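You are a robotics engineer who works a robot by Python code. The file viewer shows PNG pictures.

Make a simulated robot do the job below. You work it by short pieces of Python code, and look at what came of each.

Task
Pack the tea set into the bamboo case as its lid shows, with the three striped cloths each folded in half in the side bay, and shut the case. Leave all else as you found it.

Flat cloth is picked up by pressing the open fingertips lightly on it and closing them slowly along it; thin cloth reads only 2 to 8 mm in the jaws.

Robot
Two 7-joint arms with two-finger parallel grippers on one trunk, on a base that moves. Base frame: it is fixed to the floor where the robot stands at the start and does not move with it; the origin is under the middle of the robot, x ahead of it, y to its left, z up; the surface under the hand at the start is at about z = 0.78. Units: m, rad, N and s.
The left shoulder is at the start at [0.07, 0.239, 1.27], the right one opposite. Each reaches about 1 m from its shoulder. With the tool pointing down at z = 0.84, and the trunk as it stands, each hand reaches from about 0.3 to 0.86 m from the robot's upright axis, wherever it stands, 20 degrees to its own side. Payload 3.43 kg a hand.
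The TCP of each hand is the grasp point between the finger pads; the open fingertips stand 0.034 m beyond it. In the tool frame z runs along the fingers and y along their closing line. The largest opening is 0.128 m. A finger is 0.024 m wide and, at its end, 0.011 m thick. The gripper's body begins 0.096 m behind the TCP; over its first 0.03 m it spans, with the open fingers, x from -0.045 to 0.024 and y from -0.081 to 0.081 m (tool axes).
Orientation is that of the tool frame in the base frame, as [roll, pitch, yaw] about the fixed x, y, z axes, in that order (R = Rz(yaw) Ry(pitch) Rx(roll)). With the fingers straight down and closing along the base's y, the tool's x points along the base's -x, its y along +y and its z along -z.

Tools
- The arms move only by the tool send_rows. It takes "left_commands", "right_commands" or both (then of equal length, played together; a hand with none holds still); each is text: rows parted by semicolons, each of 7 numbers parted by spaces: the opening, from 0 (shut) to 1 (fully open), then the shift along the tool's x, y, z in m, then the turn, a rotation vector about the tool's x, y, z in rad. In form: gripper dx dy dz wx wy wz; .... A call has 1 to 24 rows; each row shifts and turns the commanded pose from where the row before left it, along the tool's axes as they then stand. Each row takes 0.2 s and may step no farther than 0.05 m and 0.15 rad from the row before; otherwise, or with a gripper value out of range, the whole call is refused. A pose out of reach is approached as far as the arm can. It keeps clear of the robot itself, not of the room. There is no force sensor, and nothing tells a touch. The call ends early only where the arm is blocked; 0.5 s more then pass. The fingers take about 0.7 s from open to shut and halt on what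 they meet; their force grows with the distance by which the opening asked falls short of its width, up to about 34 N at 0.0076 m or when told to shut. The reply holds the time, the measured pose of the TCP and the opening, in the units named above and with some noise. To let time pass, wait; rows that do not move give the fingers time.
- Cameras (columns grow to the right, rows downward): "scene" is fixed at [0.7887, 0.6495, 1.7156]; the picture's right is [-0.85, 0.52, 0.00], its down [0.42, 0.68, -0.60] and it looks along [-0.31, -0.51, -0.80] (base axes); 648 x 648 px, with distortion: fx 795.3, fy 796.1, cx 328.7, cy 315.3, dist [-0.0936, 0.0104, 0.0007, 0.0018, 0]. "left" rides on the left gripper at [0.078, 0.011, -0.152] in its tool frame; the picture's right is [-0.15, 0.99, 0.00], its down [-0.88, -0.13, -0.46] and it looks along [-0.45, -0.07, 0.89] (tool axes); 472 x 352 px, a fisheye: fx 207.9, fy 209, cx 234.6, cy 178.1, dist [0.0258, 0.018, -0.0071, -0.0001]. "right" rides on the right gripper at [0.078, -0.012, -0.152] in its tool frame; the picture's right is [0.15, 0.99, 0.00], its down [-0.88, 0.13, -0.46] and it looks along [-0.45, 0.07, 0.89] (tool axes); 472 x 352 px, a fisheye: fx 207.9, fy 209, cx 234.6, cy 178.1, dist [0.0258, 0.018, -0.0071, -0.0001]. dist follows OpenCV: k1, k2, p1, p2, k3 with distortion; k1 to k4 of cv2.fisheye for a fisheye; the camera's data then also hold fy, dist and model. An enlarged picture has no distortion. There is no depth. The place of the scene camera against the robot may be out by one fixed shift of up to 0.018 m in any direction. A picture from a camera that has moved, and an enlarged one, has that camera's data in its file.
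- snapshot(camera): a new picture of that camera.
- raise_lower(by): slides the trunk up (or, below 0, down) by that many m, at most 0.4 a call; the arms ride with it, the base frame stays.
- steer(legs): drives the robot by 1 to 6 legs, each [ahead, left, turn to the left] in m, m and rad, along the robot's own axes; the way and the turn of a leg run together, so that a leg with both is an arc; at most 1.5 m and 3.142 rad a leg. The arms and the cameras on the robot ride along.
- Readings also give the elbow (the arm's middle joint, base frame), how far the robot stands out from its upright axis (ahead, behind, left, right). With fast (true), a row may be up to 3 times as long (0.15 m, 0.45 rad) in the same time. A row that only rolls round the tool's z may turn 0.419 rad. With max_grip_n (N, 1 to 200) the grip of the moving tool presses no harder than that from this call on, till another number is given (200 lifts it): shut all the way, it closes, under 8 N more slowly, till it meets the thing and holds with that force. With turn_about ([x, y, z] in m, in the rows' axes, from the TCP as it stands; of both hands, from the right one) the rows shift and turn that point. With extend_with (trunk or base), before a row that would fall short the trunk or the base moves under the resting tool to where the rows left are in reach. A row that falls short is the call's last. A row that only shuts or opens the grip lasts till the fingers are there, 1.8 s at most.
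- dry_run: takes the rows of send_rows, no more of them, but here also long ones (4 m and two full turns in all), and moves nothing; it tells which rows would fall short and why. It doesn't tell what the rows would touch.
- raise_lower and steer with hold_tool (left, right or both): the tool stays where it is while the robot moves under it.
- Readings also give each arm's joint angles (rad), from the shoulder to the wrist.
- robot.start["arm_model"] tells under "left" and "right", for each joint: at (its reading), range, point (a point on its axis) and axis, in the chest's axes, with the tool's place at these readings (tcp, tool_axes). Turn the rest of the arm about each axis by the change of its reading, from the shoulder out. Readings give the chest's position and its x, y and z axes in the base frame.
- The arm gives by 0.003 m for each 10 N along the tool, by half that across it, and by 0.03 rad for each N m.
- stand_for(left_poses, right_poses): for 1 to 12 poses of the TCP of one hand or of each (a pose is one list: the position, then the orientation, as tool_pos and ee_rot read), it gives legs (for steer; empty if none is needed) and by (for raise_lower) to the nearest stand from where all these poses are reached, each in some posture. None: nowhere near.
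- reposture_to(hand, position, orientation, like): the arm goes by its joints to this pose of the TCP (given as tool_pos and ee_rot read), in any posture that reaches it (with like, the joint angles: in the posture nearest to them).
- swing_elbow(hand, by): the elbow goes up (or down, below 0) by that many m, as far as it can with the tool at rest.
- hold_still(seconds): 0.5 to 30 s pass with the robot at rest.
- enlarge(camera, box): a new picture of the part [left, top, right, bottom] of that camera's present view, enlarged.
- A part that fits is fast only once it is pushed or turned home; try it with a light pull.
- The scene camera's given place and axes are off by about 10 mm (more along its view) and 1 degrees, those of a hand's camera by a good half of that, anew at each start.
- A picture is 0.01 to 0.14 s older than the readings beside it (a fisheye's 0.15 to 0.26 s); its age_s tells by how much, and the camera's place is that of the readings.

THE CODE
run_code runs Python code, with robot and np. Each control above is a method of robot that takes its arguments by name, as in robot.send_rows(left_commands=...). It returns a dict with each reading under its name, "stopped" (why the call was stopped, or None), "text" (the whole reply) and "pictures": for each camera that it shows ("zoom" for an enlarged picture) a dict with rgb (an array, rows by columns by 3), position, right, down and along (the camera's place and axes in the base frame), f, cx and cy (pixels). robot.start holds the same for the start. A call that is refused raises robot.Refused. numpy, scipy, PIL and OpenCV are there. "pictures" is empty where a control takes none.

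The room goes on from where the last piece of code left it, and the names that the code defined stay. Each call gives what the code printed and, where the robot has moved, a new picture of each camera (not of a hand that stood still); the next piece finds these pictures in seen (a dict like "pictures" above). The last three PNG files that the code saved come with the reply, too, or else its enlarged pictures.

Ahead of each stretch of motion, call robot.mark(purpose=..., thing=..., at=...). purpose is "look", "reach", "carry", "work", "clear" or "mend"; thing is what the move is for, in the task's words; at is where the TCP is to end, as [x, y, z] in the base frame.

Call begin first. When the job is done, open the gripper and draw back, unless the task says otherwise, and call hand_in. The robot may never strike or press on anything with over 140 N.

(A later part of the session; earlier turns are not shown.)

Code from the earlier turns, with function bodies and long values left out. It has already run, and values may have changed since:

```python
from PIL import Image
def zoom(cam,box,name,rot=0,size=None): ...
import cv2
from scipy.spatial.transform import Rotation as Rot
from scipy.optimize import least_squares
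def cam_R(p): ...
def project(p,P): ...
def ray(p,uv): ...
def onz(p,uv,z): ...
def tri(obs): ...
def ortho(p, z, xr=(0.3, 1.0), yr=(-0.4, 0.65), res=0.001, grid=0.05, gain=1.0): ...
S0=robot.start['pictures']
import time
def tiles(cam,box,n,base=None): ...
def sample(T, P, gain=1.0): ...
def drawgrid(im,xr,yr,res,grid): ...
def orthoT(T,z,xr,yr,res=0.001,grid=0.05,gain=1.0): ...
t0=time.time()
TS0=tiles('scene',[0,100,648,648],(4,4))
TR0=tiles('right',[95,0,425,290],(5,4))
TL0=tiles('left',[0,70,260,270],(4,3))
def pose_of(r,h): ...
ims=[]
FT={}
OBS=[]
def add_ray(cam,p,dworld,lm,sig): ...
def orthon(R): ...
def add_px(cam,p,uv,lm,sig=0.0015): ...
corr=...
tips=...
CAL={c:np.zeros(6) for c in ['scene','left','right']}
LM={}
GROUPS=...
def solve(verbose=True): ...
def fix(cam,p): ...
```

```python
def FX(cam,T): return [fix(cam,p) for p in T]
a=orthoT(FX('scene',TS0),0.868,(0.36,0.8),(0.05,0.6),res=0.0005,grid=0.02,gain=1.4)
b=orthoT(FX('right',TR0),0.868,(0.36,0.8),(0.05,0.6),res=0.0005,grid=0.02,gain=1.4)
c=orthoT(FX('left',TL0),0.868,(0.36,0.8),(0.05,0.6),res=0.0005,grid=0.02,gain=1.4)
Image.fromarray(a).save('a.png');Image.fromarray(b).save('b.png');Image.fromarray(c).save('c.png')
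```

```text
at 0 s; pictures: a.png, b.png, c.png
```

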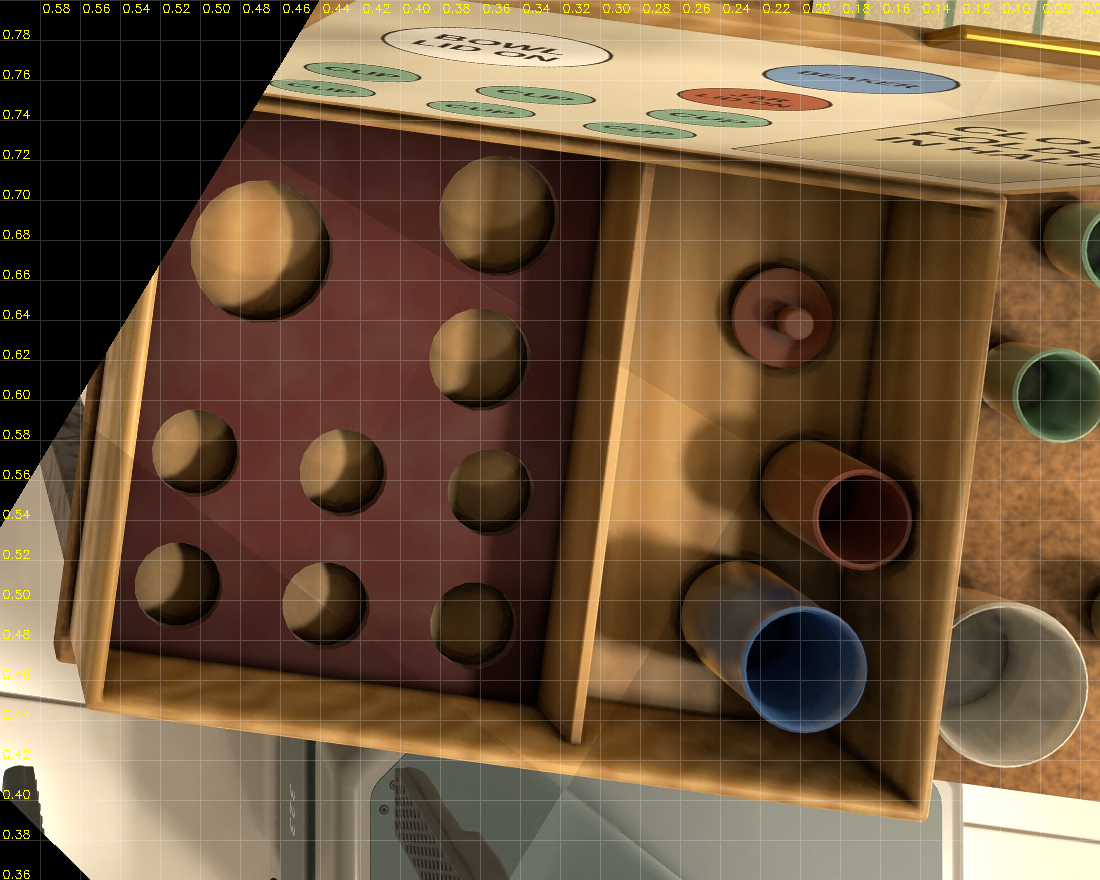

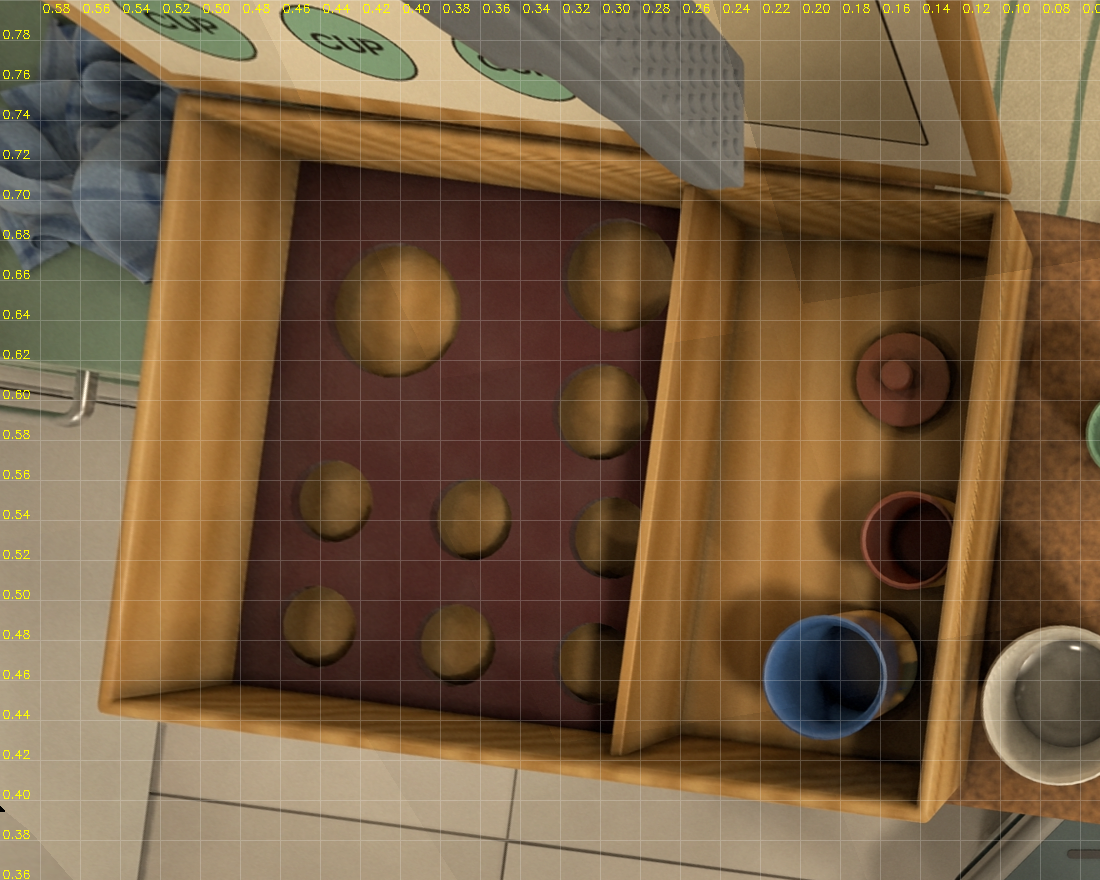

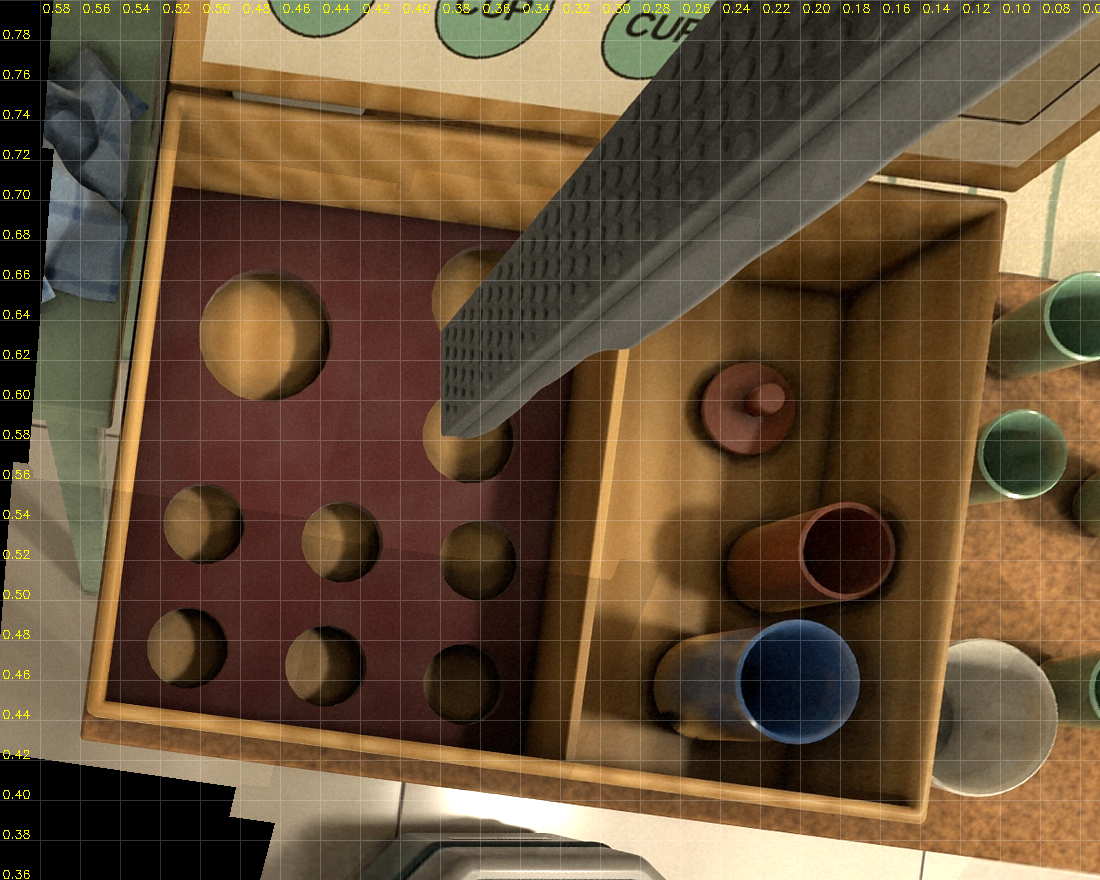

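```python
CO=np.array([0.3892,0.1367,0.]); ang=np.arctan2(0.0967-0.1367,0.7006-0.3892)
ang=(ang+(-np.arctan2(0.444-0.3892,0.555-0.1367)))/2
U=np.array([np.cos(ang),np.sin(ang),0]);V=np.array([-np.sin(ang),np.cos(ang),0]);EZ=np.array([0,0,1.])
def W(u,v,z): return CO+u*U+v*V+z*EZ
def C(P): P=np.asarray(P); return np.stack([(P-CO)@U,(P-CO)@V,P[...,2]],-1)
print(np.degrees(ang))
for n in LM: print(n,np.round(C(LM[n]),4))
def planeview(T,o,e1,e2,r1,r2,res,gain=1.4,grid=0.02):
    # rows: e1 decreasing ; cols: e2 decreasing
    a=r1[1]-res*np.arange(int(round((r1[1]-r1[0])/res))); b=r2[1]-res*np.arange(int(round((r2[1]-r2[0])/res)))
    A,B=np.meshgrid(a,b,indexing='ij')
    im=sample(T,o+A[...,None]*e1+B[...,None]*e2,gain)
    return drawgrid(im,r1,r2,res,grid) if grid else im
# side view on plane v=0 (lid's right edge)
a=planeview(FX('scene',TS0),CO,EZ,U,(0.75,1.25),(0.2,0.5),0.0006)
b=planeview(FX('left',TL0+tiles('left',[30,240,130,340],(1,1))),CO,EZ,U,(0.75,1.25),(0.2,0.5),0.0006)
c=planeview(FX('right',TR0+tiles('right',[340,200,440,300],(1,1))),CO+0.421*V,EZ,U,(0.75,1.25),(0.2,0.5),0.0006)
Image.fromarray(np.hstack([a,b,c])).save('a.png')
def patch(T,P,s=0.06,res=0.0003,gain=1.5,circles=()):
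    im=orthoT(T,P[2],(P[0]-s,P[0]+s),(P[1]-s,P[1]+s),res=res,grid=0,gain=gain)
    n=s/res
    for r in circles: cv2.circle(im,(int(round(n*16)),int(round(n*16))),int(r/res*16),(255,255,0),1,cv2.LINE_AA,4)
    cv2.drawMarker(im,(int(round(n)),int(round(n))),(255,0,0),0,10,1)
    return im
rows=[]
for cam,T in (('scene',TS0),('right',TR0)):
    T=FX(cam,T)
    rows.append(np.hstack([patch(T,LM[n],s=0.05,res=0.0004,circles=(r,)) for n,r in [('cup1',0.025),('bowl',0.043),('beaker',0.032),('jar',0.025),('jknob',0.008)]]))
    rows.append(np.hstack([patch(T,LM[n],s=0.05,res=0.0004,circles=(r,)) for n,r in [('hA',0.023),('hBowl',0.038),('hBeak',0.032),('hJar',0.027),('hD',0.023)]]))
Image.fromarray(np.vstack(rows)).save('b.png')
```

```text
-7.391647846490517
b_fl [0.5853 0.0562 0.7769]
b_nr [ 0.329  -0.1876  0.7776]
beaker [0.0637 0.0634 0.8564]
bowl [ 0.0604 -0.0563  0.8315]
c_fr [3.139e-01 4.000e-04 8.674e-01]
c_nr [ 0.     -0.      0.8684]
cup1 [ 0.0894 -0.1534  0.819 ]
cup2 [ 0.2047 -0.1684  0.819 ]
cup3 [ 0.2114 -0.0745  0.8189]
cup4 [ 0.2964 -0.1818  0.8193]
cup5 [ 0.2924 -0.1015  0.8188]
g_fl [ 0.2641 -0.2126  0.7782]
g_fr [ 0.2601 -0.4632  0.7774]
g_nl [ 0.012  -0.2047  0.7777]
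g_nr [ 0.0067 -0.4563  0.7773]
hA [0.1182 0.3726 0.8002]
hB [0.0455 0.3724 0.7995]
hBeak [0.2661 0.2268 0.8   ]
hBowl [0.2303 0.3513 0.8002]
hC [0.1177 0.2923 0.8004]
hD [0.0459 0.2922 0.8   ]
hE [0.118  0.2117 0.8   ]
hF [0.0453 0.2117 0.7998]
hJar [0.1879 0.2267 0.8001]
jar [0.1383 0.0328 0.8395]
jknob [0.2291 0.0616 0.8071]
r_fr [ 0.5793 -0.463   0.7776]
r_nr [ 0.3234 -0.4568  0.7774]
at 0 s; pictures: a.png, b.png
```

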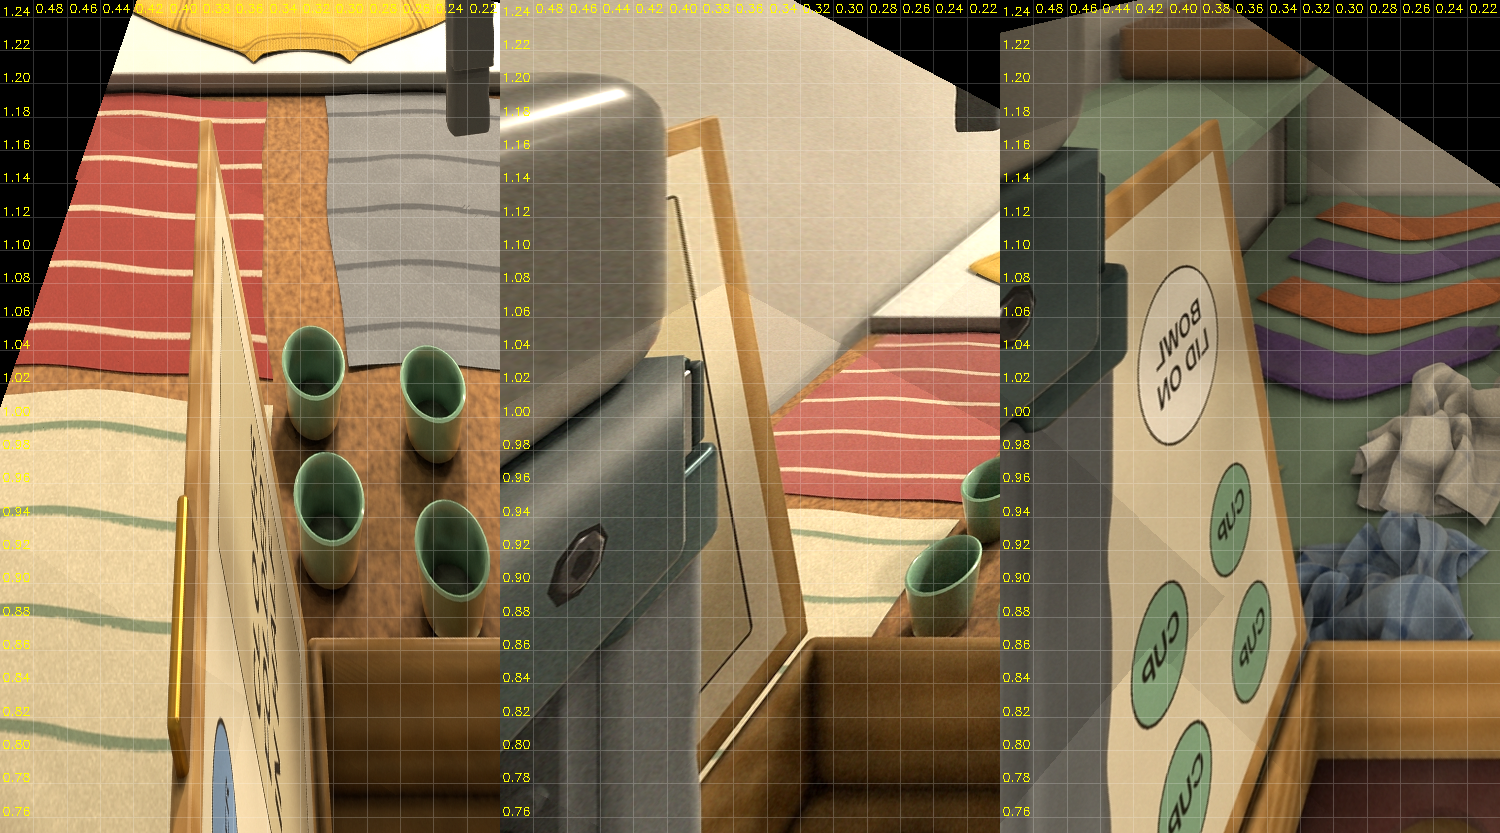

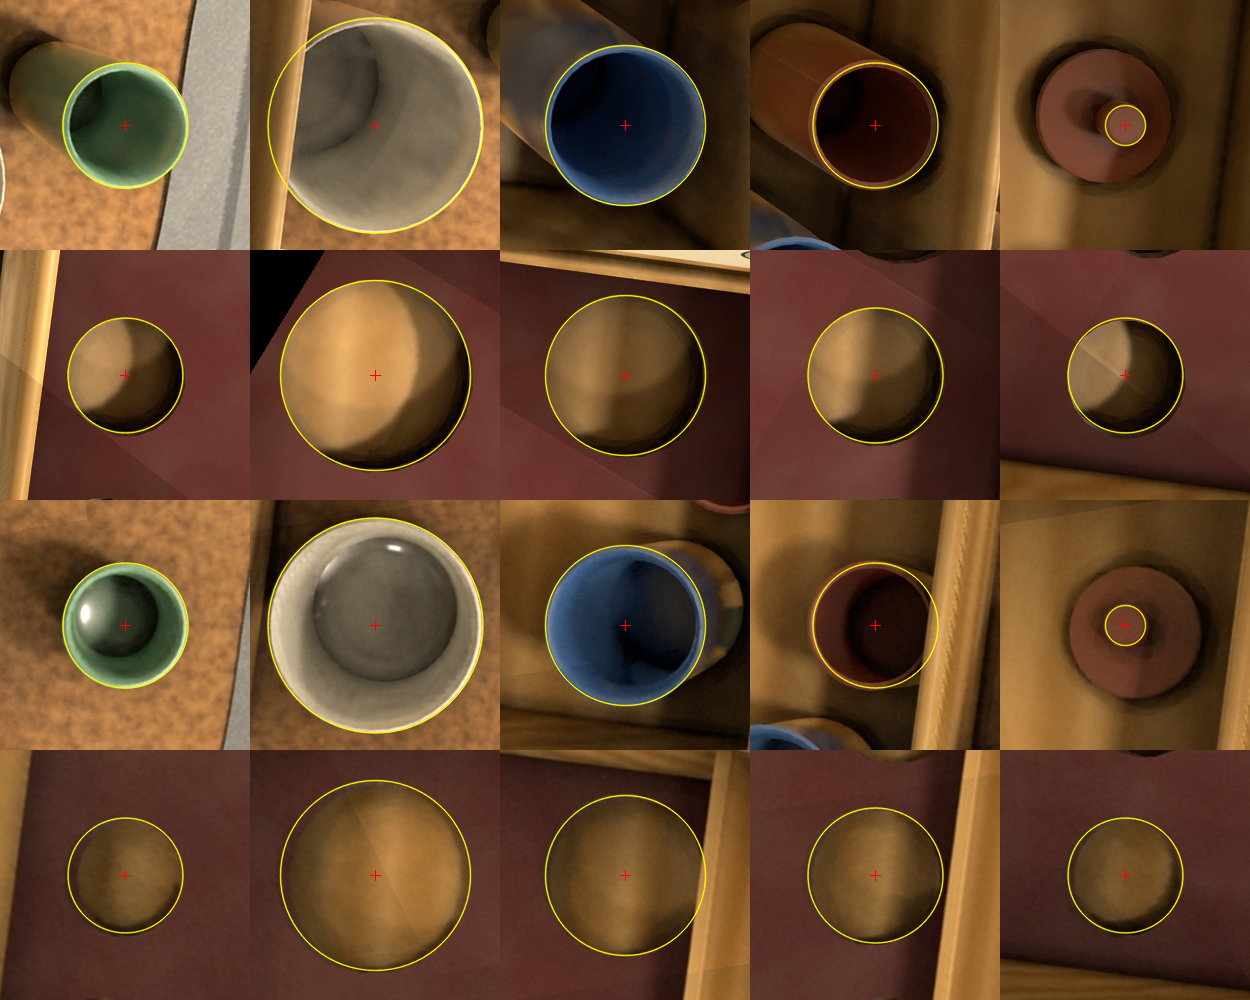

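```python
p,R=pose_of(robot.start,'right')
T1=FX('scene',tiles('scene',[110,0,280,170],(1,1)))
a=planeview(T1,p+R[:,0]*(-0.012),-R[:,2],R[:,1],(-0.05,0.11),(-0.11,0.11),0.0003,gain=2.2,grid=0.01)
T2=FX('right',TR0+tiles('right',[40,130,180,290],(1,1))+tiles('right',[280,150,420,310],(1,1)))
b=planeview(T2,p+R[:,0]*(0.012),-R[:,2],R[:,1],(-0.05,0.11),(-0.11,0.11),0.0003,gain=2.0,grid=0.01)
Image.fromarray(np.hstack([a,b])).save('a.png')
Image.fromarray(np.clip(T1[0]['rgb']*2.0,0,255).astype(np.uint8)).save('b.png')
```

```text
at 0 s; pictures: a.png, b.png
```

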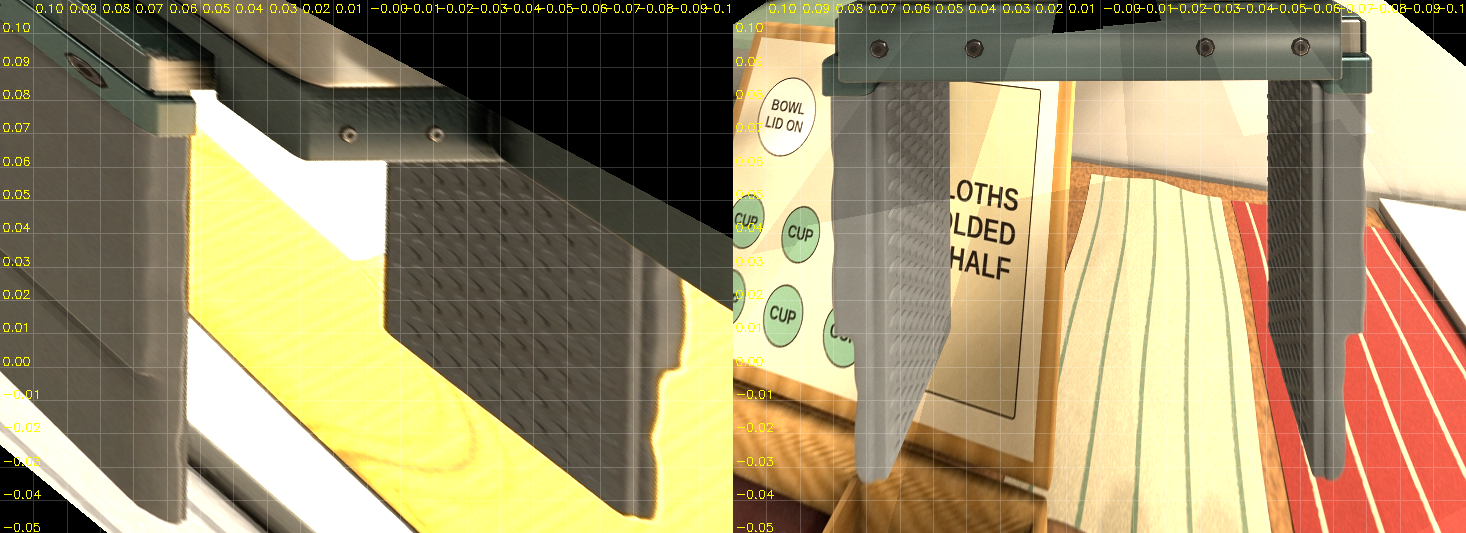

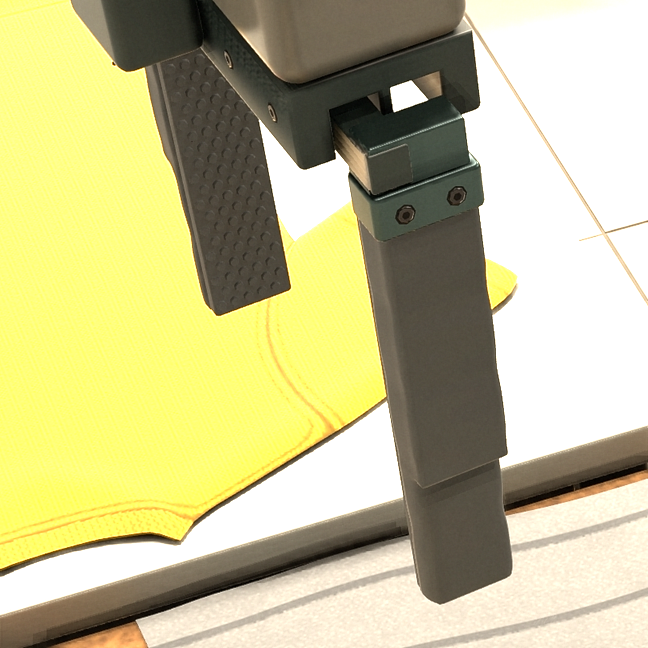

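```python
for h,n in (('left','a'),('right','b')):
    p=robot.snapshot(camera=h)['pictures'][h]
    im=Image.fromarray(np.clip(p['rgb']*1.7,0,255).astype(np.uint8)).resize((472*3,352*3),Image.LANCZOS); im.save(n+'.png')
TLw=tiles('left',[230,60,472,330],(2,2)); TRw=tiles('right',[330,20,472,352],(1,3))
# look toward the left (+v) from both cameras
def persp(T,cam,along,up,f=450,w=700,h=800,gain=1.7):
    T=FX(cam,T); along=np.array(along,float);along/=np.linalg.norm(along); r=np.cross(along,up);r/=np.linalg.norm(r);d=np.cross(along,r)
    X,Y=np.meshgrid((np.arange(w)-w/2)/f,(np.arange(h)-h/2)/f)
    P=T[0]['position']+along+X[...,None]*r+Y[...,None]*d
    return dict(rgb=sample(T,P,gain),position=T[0]['position'],right=r,down=d,along=along,f=f,cx=w/2,cy=h/2)
PL=persp(TLw+TL0,'left',V*0.6+U*0.35-EZ*0.6,EZ,f=380);PR=persp(TRw+TR0,'right',V*0.8+U*0.3-EZ*0.5,EZ,f=600)
Image.fromarray(np.hstack([PL['rgb'],PR['rgb']])).save('c.png')
```

```text
at 0 s; pictures: a.png, b.png, c.png
```

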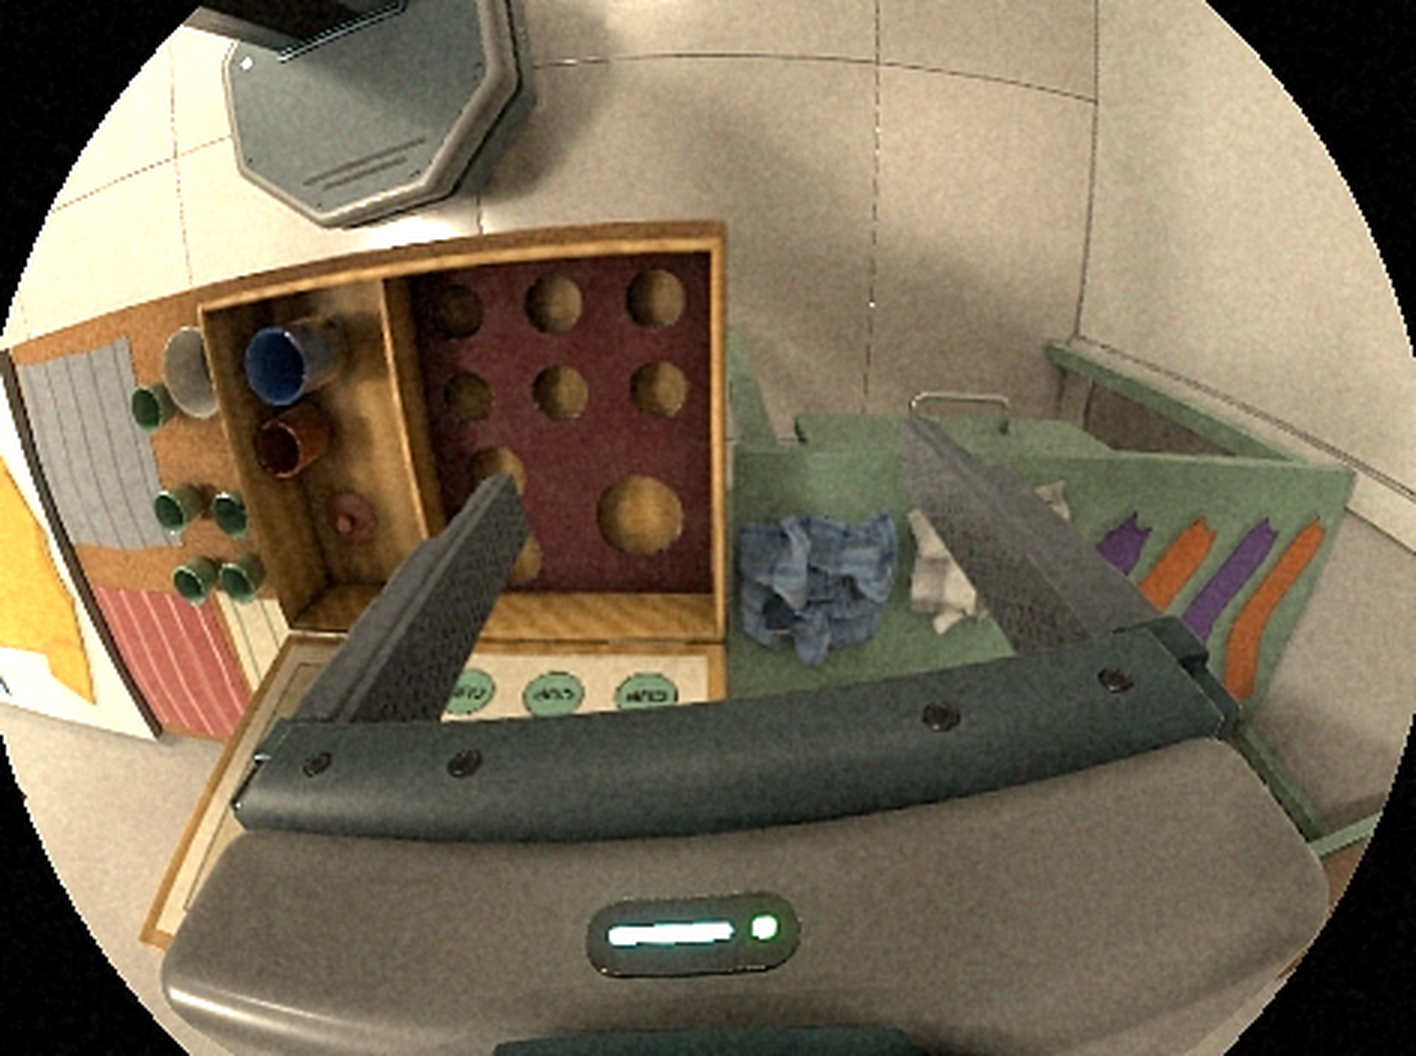

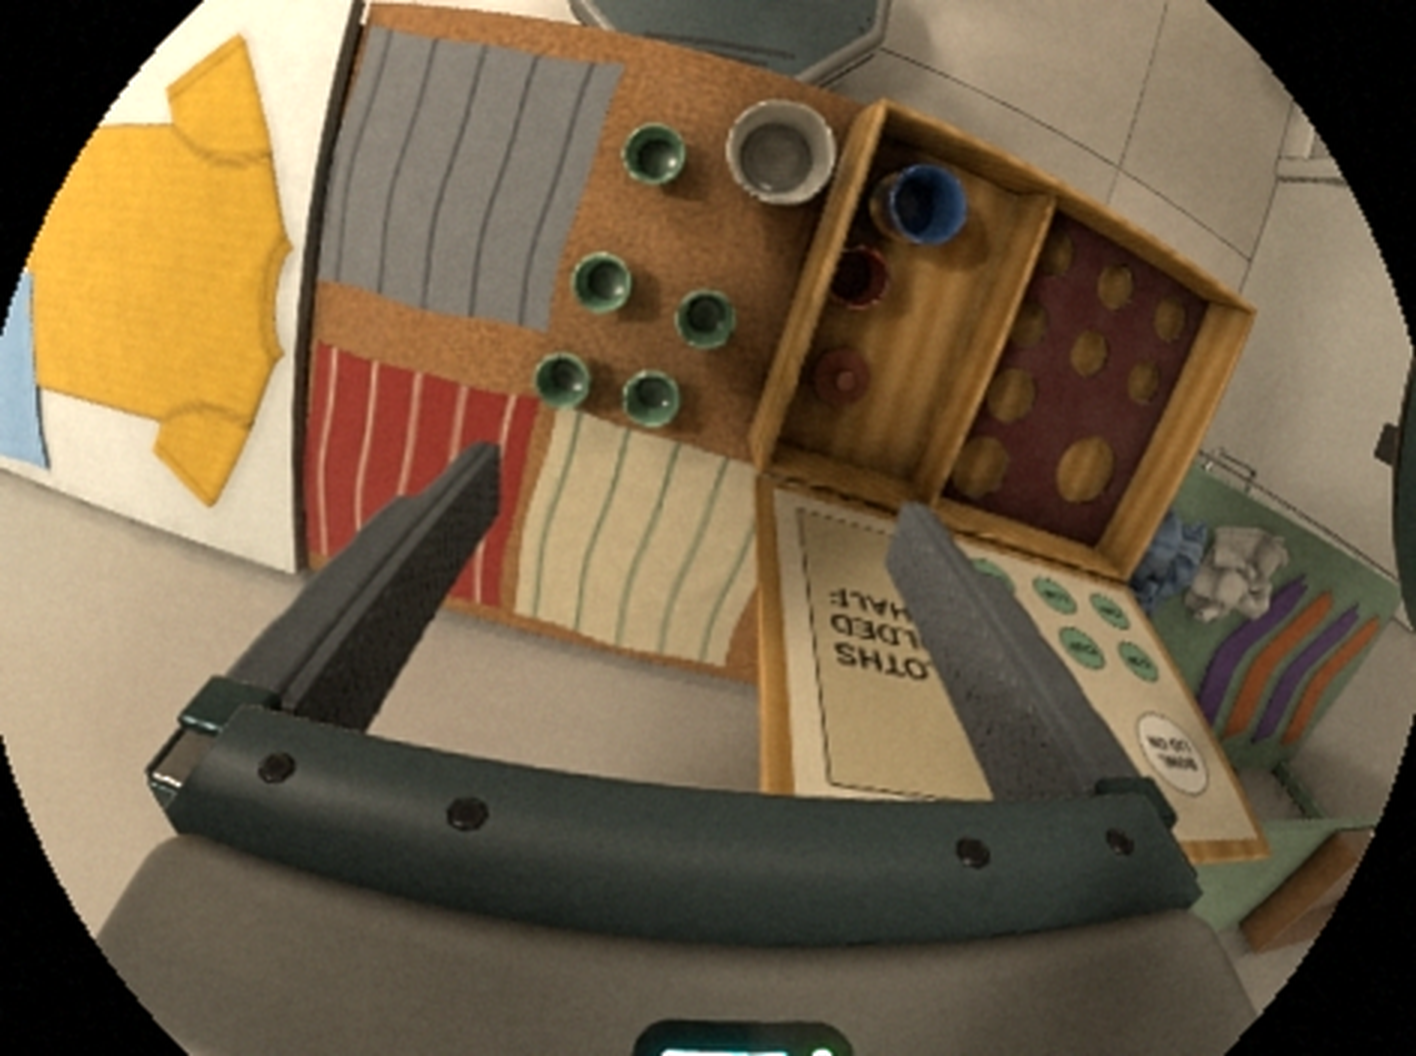

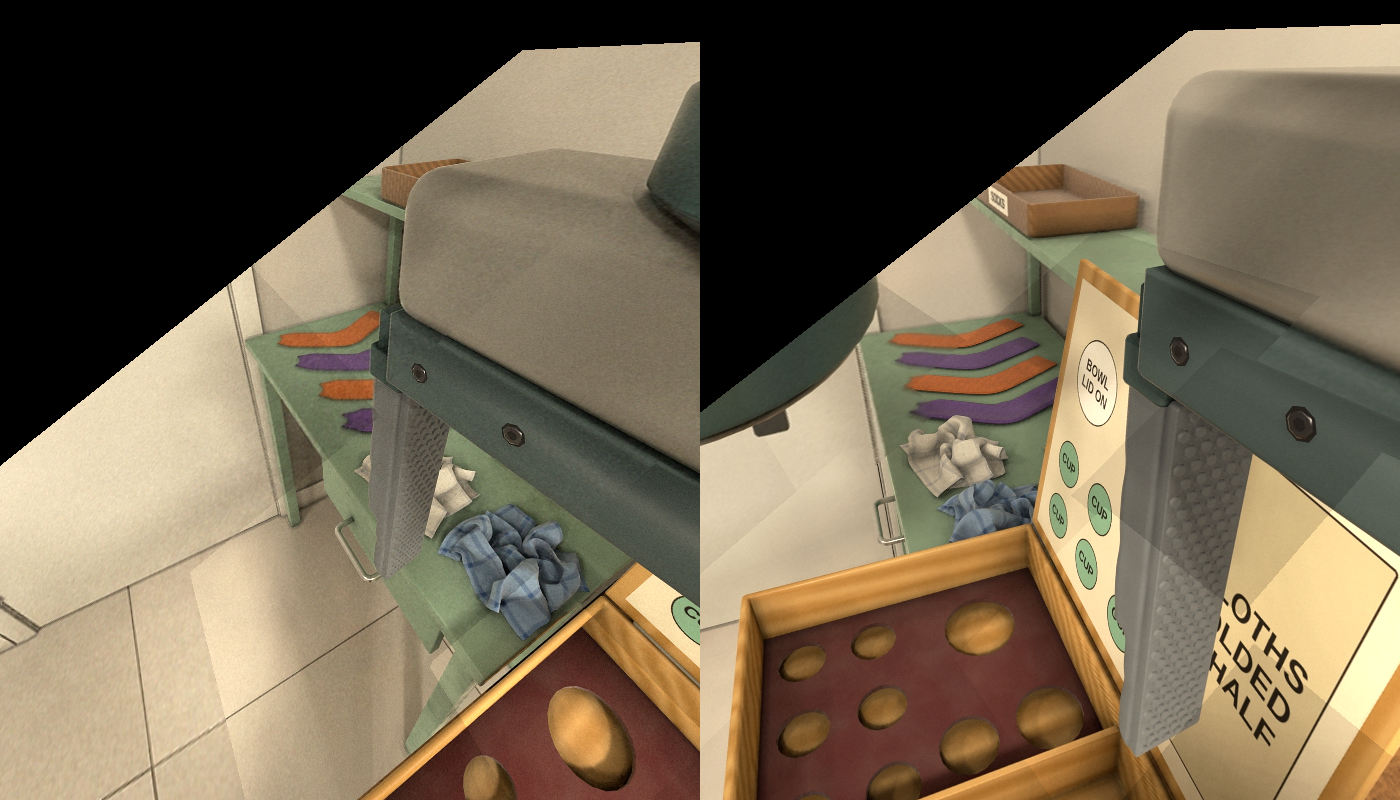

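```python
def T2(a,b):
    P,e=tri([(PL,a),(PR,b)]); return np.round(C(P),3),np.round(e,4)
print('desk corner',T2((247,340),(160,333)))
print('tray back left',T2((460,159),(362,164)))
print('sock',T2((280,340),(190,340)))
def uzline(p,uv):
    d=ray(p,uv); o=C(p['position']); return o[[0,2]],np.array([d@U,d[2]])
def isect(a,b):
    t=np.linalg.solve(np.c_[a[1],-b[1]],b[0]-a[0]); return a[0]+t[0]*a[1]
print('shelf front edge',isect(uzline(PL,(400,213)),uzline(PR,(370,268))), isect(uzline(PL,(345,191)),uzline(PR,(280,203))))
def uvline(p,uv):
    d=ray(p,uv); o=C(p['position']); return o[[0,1]],np.array([d@U,d@V])
print('room corner',isect(uvline(PL,(402,150)),uvline(PR,(340,150))))
print('post',isect(uvline(PL,(389,280)),uvline(PR,(328,290))))
z=zoom('right',[385,235,465,325],'b',rot=180)
z=zoom('left',[395,215,472,330],'c',rot=180)
Image.fromarray(np.hstack([persp(TLw+TL0,'left',V*0.8+U*0.4-EZ*0.25,EZ,f=1000)['rgb'],persp(TRw+TR0,'right',V*0.8+U*0.3-EZ*0.3,EZ,f=1500)['rgb']])).save('a.png')
```

```text
desk corner (array([0.181, 1.228, 0.794]), array([0.001, 0.001]))
tray back left (array([0.589, 1.022, 1.166]), array([0.0018, 0.0018]))
sock (array([0.244, 1.178, 0.795]), array([0.0054, 0.0054]))
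shelf front edge [0.44717294 1.09659902] [0.42635301 1.10430484]
room corner [0.62837408 1.25580176]
post [0.57488277 1.19848555]
at 0 s; pictures: b.png, c.png, a.png
```

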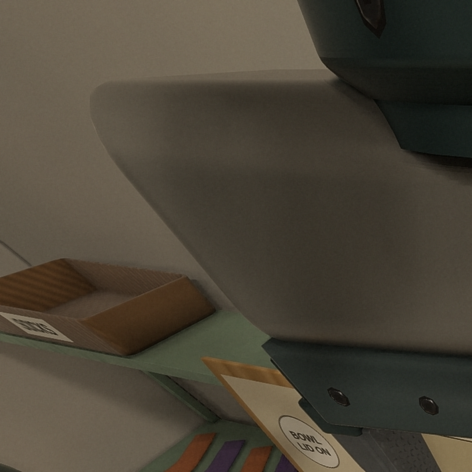

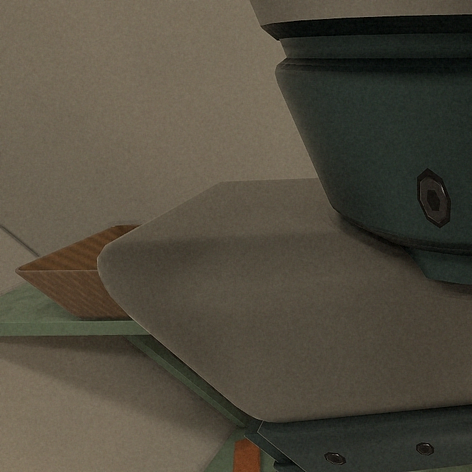

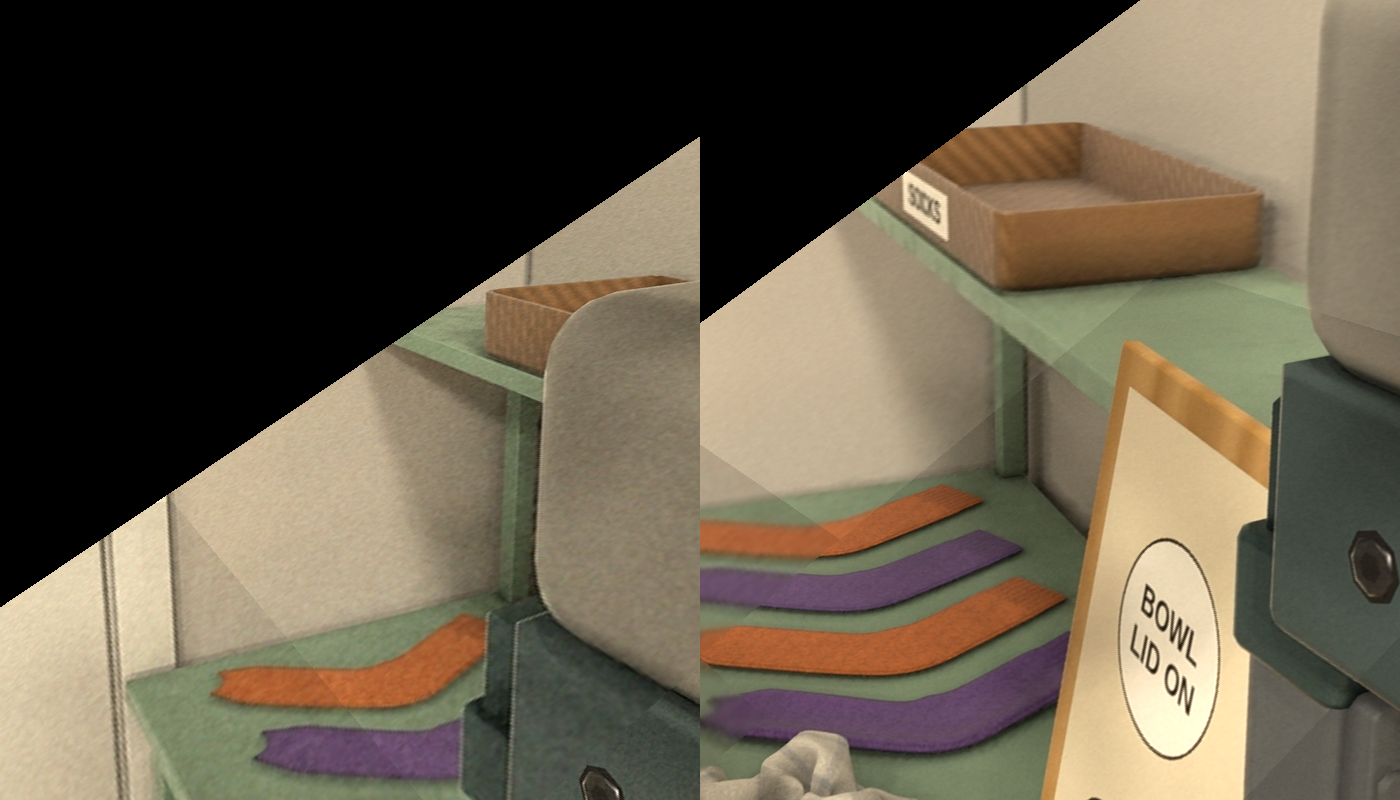

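```python
AM=robot.start['arm_model']
def chest_of(r): return np.array(r['chest position'],float),orthon(np.array(r['chest axes'],float).T)
def fk(h,q,chest):
    m=AM[h]; R=np.eye(3); t=np.zeros(3); pts=[];axs=[]
    for i in range(7):
        a=np.array(m['axis'][i]);a=a/np.linalg.norm(a); p=np.array(m['point'][i])
        pts.append(R@p+t); axs.append(R@a)
        Ri=Rot.from_rotvec(a*(q[i]-m['at'][i])).as_matrix()
        t=R@(p-Ri@p)+t; R=R@Ri
    tcp=R@np.array(m['tcp'])+t; Rt=R@orthon(np.array(m['tool_axes']).T)
    cp,cR=chest
    return cR@tcp+cp,cR@Rt,np.array(pts)@cR.T+cp,np.array(axs)@cR.T
for h in ('left','right'):
    p,R,pts,axs=fk(h,robot.start[h+'_joint angles'],chest_of(robot.start)); print(h,p,Rot.from_matrix(R).as_euler('xyz'),'\n',pts.round(3))
r=robot.dry_run(left_commands='1 0 -0.3 0.1 0 0 0'); print(r)
r=robot.dry_run(right_commands='1 0 0.5 0.3 0 0 0'); print(r['text'])
TLb=tiles('left',[40,0,200,100],(2,1))
a=orthoT(FX('left',TLb+TL0),0.0,(-0.4,0.7),(-0.6,0.9),res=0.002,grid=0.1,gain=1.3)
b=orthoT(FX('scene',TS0),0.0,(-0.4,0.7),(-0.6,0.9),res=0.002,grid=0.1,gain=1.3)
Image.fromarray(np.hstack([a,b])).save('a.png')
zoom('scene',[450,500,648,648],'b');zoom('scene',[400,0,648,300],'c')
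```

```text
left [0.50823969 0.53395494 1.14024356] [-3.14142408  0.00418468  3.14008931] 
 [[0.07  0.163 1.27 ]
 [0.07  0.24  1.27 ]
 [0.196 0.218 1.286]
 [0.494 0.2   1.327]
 [0.52  0.307 1.346]
 [0.507 0.534 1.376]
 [0.507 0.534 1.321]]
right [0.59613127 0.03443898 1.21082286] [-3.14062461  0.005022    3.14022796] 
 [[ 0.07  -0.163  1.27 ]
 [ 0.07  -0.239  1.27 ]
 [ 0.196 -0.257  1.287]
 [ 0.494 -0.268  1.336]
 [ 0.547 -0.177  1.373]
 [ 0.595  0.035  1.447]
 [ 0.595  0.035  1.392]]
{'stopped': None, 'text': "left hand would fall short: row 1 (row 1: the arm would meet the robot's body; short by 0.11 m and 0.0 rad; another posture of the arm reaches the last pose; with extend_with the robot looks for a place from which the rows are in reach)", 'left hand would fall short': "row 1 (row 1: the arm would meet the robot's body; short by 0.11 m and 0.0 rad; another posture of the arm reaches the last pose; with extend_with the robot looks for a place from which the rows are in reach)", 'pictures': {}}
right hand would fall short: row 1 (row 1: the arm would meet the other arm; short by 0.456 m and 0.0 rad; no clear posture reaches the last pose from here; it does with the base 0.318 m ahead and 0.318 to the left; with extend_with the robot looks for a place from which the rows are in reach)
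at 0 s; pictures: scene, a.png, b.png, c.png
```

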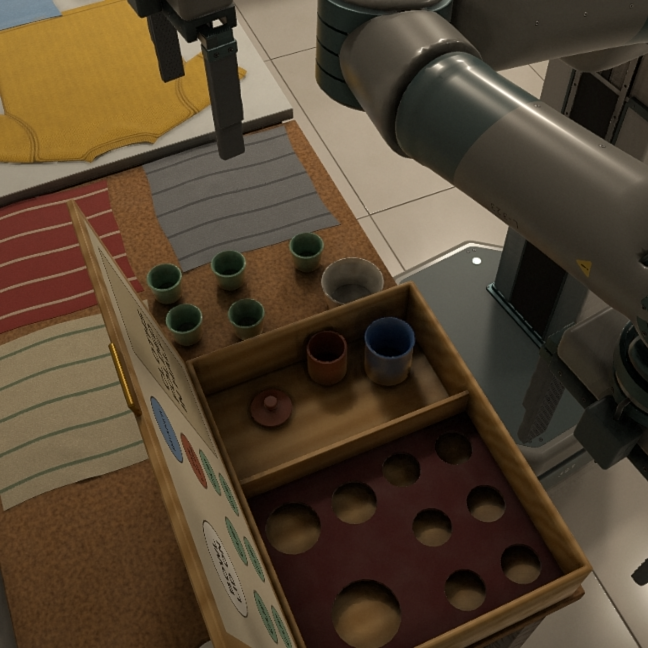

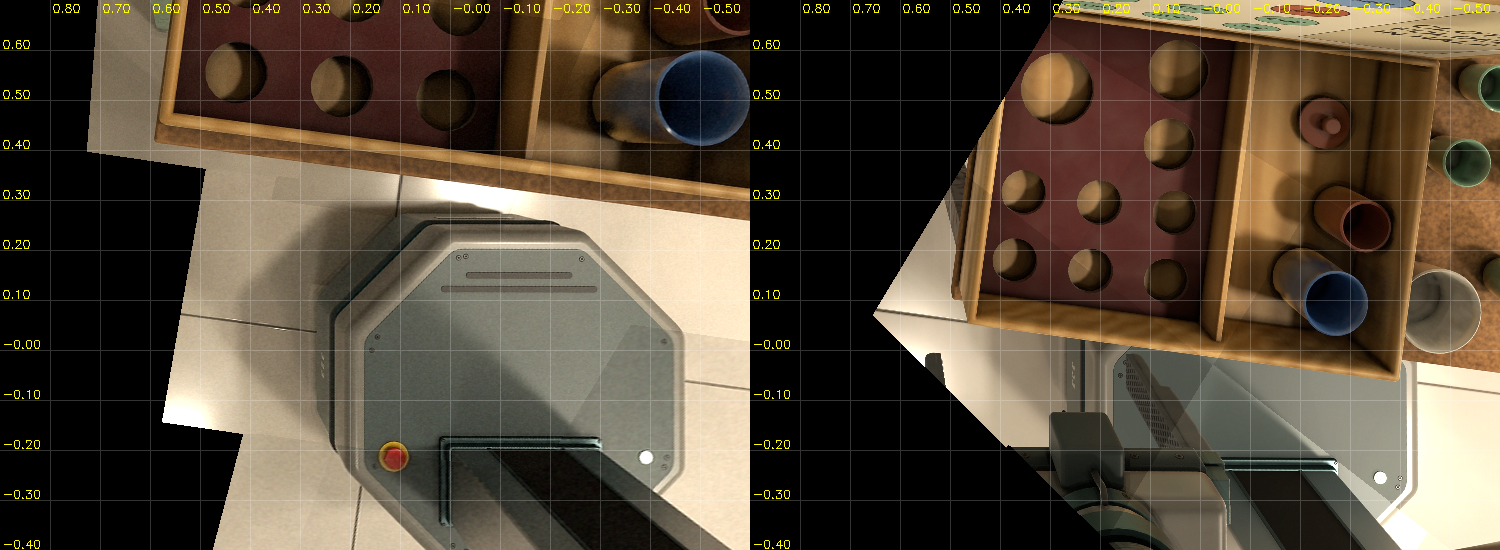

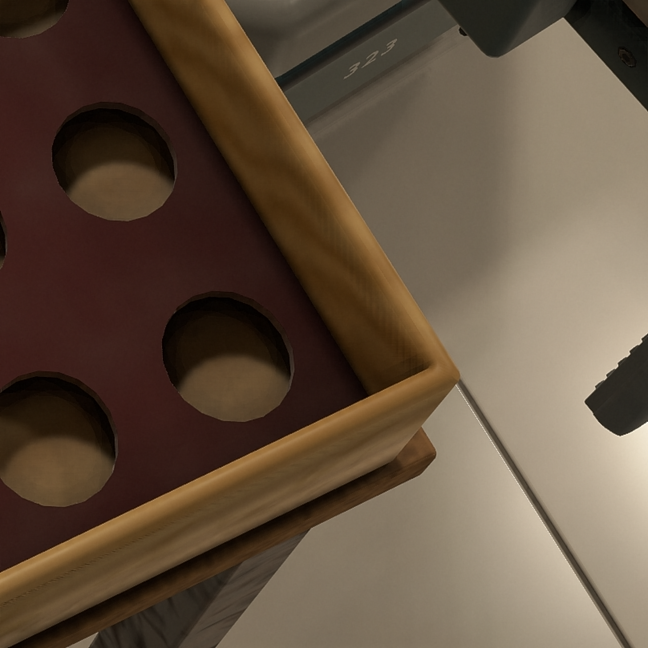

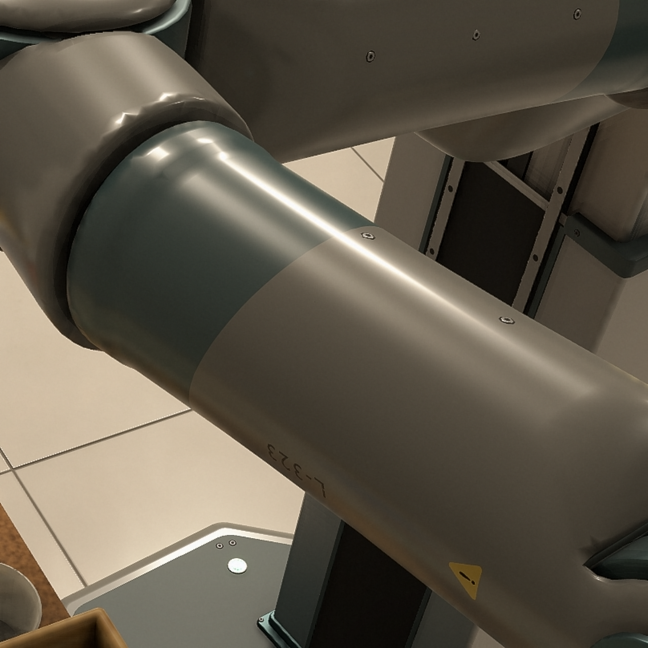

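```python
def lookat(cam,P,s,pic=None):
    p=pic or robot.snapshot(camera=cam)['pictures'][cam]
    q=fix(cam,p); P=np.asarray(P,float)
    pts=np.array([P+s*np.array(d) for d in [(1,0,0),(-1,0,0),(0,1,0),(0,-1,0),(0,0,1),(0,0,-1)]])
    uv=project(q,pts); H,Wd=p['rgb'].shape[:2]
    box=[max(0,int(uv[:,0].min())),max(0,int(uv[:,1].min())),min(Wd,int(uv[:,0].max())+1),min(H,int(uv[:,1].max())+1)]
    return robot.enlarge(camera=cam,box=box)['pictures']['zoom']
def sideview(cam,z,P,s=0.045,res=0.0002,gain=1.8,grid=0.01):
    q=fix(cam,z); d=P-q['position']; d[2]=0; d/=np.linalg.norm(d); e2=np.cross(EZ,d)
    return planeview([q],np.array([P[0],P[1],0]),EZ,e2,(P[2]-s*1.4,P[2]+s*0.6),(-s,s),res,gain=gain,grid=grid)
ims=[]
for cam in ('scene','left'):
    row=[]
    for n,dz in (('jknob',-0.008),('jar',-0.025),('beaker',-0.03)):
        z=lookat(cam,LM[n]+dz*EZ,0.05,S0[cam]); row.append(np.array(Image.fromarray(np.clip(z['rgb']*1.9,0,255).astype(np.uint8)).resize((472,472))))
    ims.append(np.hstack(row))
Image.fromarray(np.vstack(ims)).save('a.png')
zt=zoom('scene',[85,330,175,420],'b')
z=lookat('left',LM['cup2']-0.02*EZ,0.05,S0['left']);z2=lookat('scene',LM['cup2']-0.02*EZ,0.05,S0['scene'])
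Image.fromarray(np.hstack([sideview('left',z,LM['cup2'].copy()),sideview('scene',z2,LM['cup2'].copy())])).save('c.png')
```

```text
at 0 s; pictures: a.png, b.png, c.png
```

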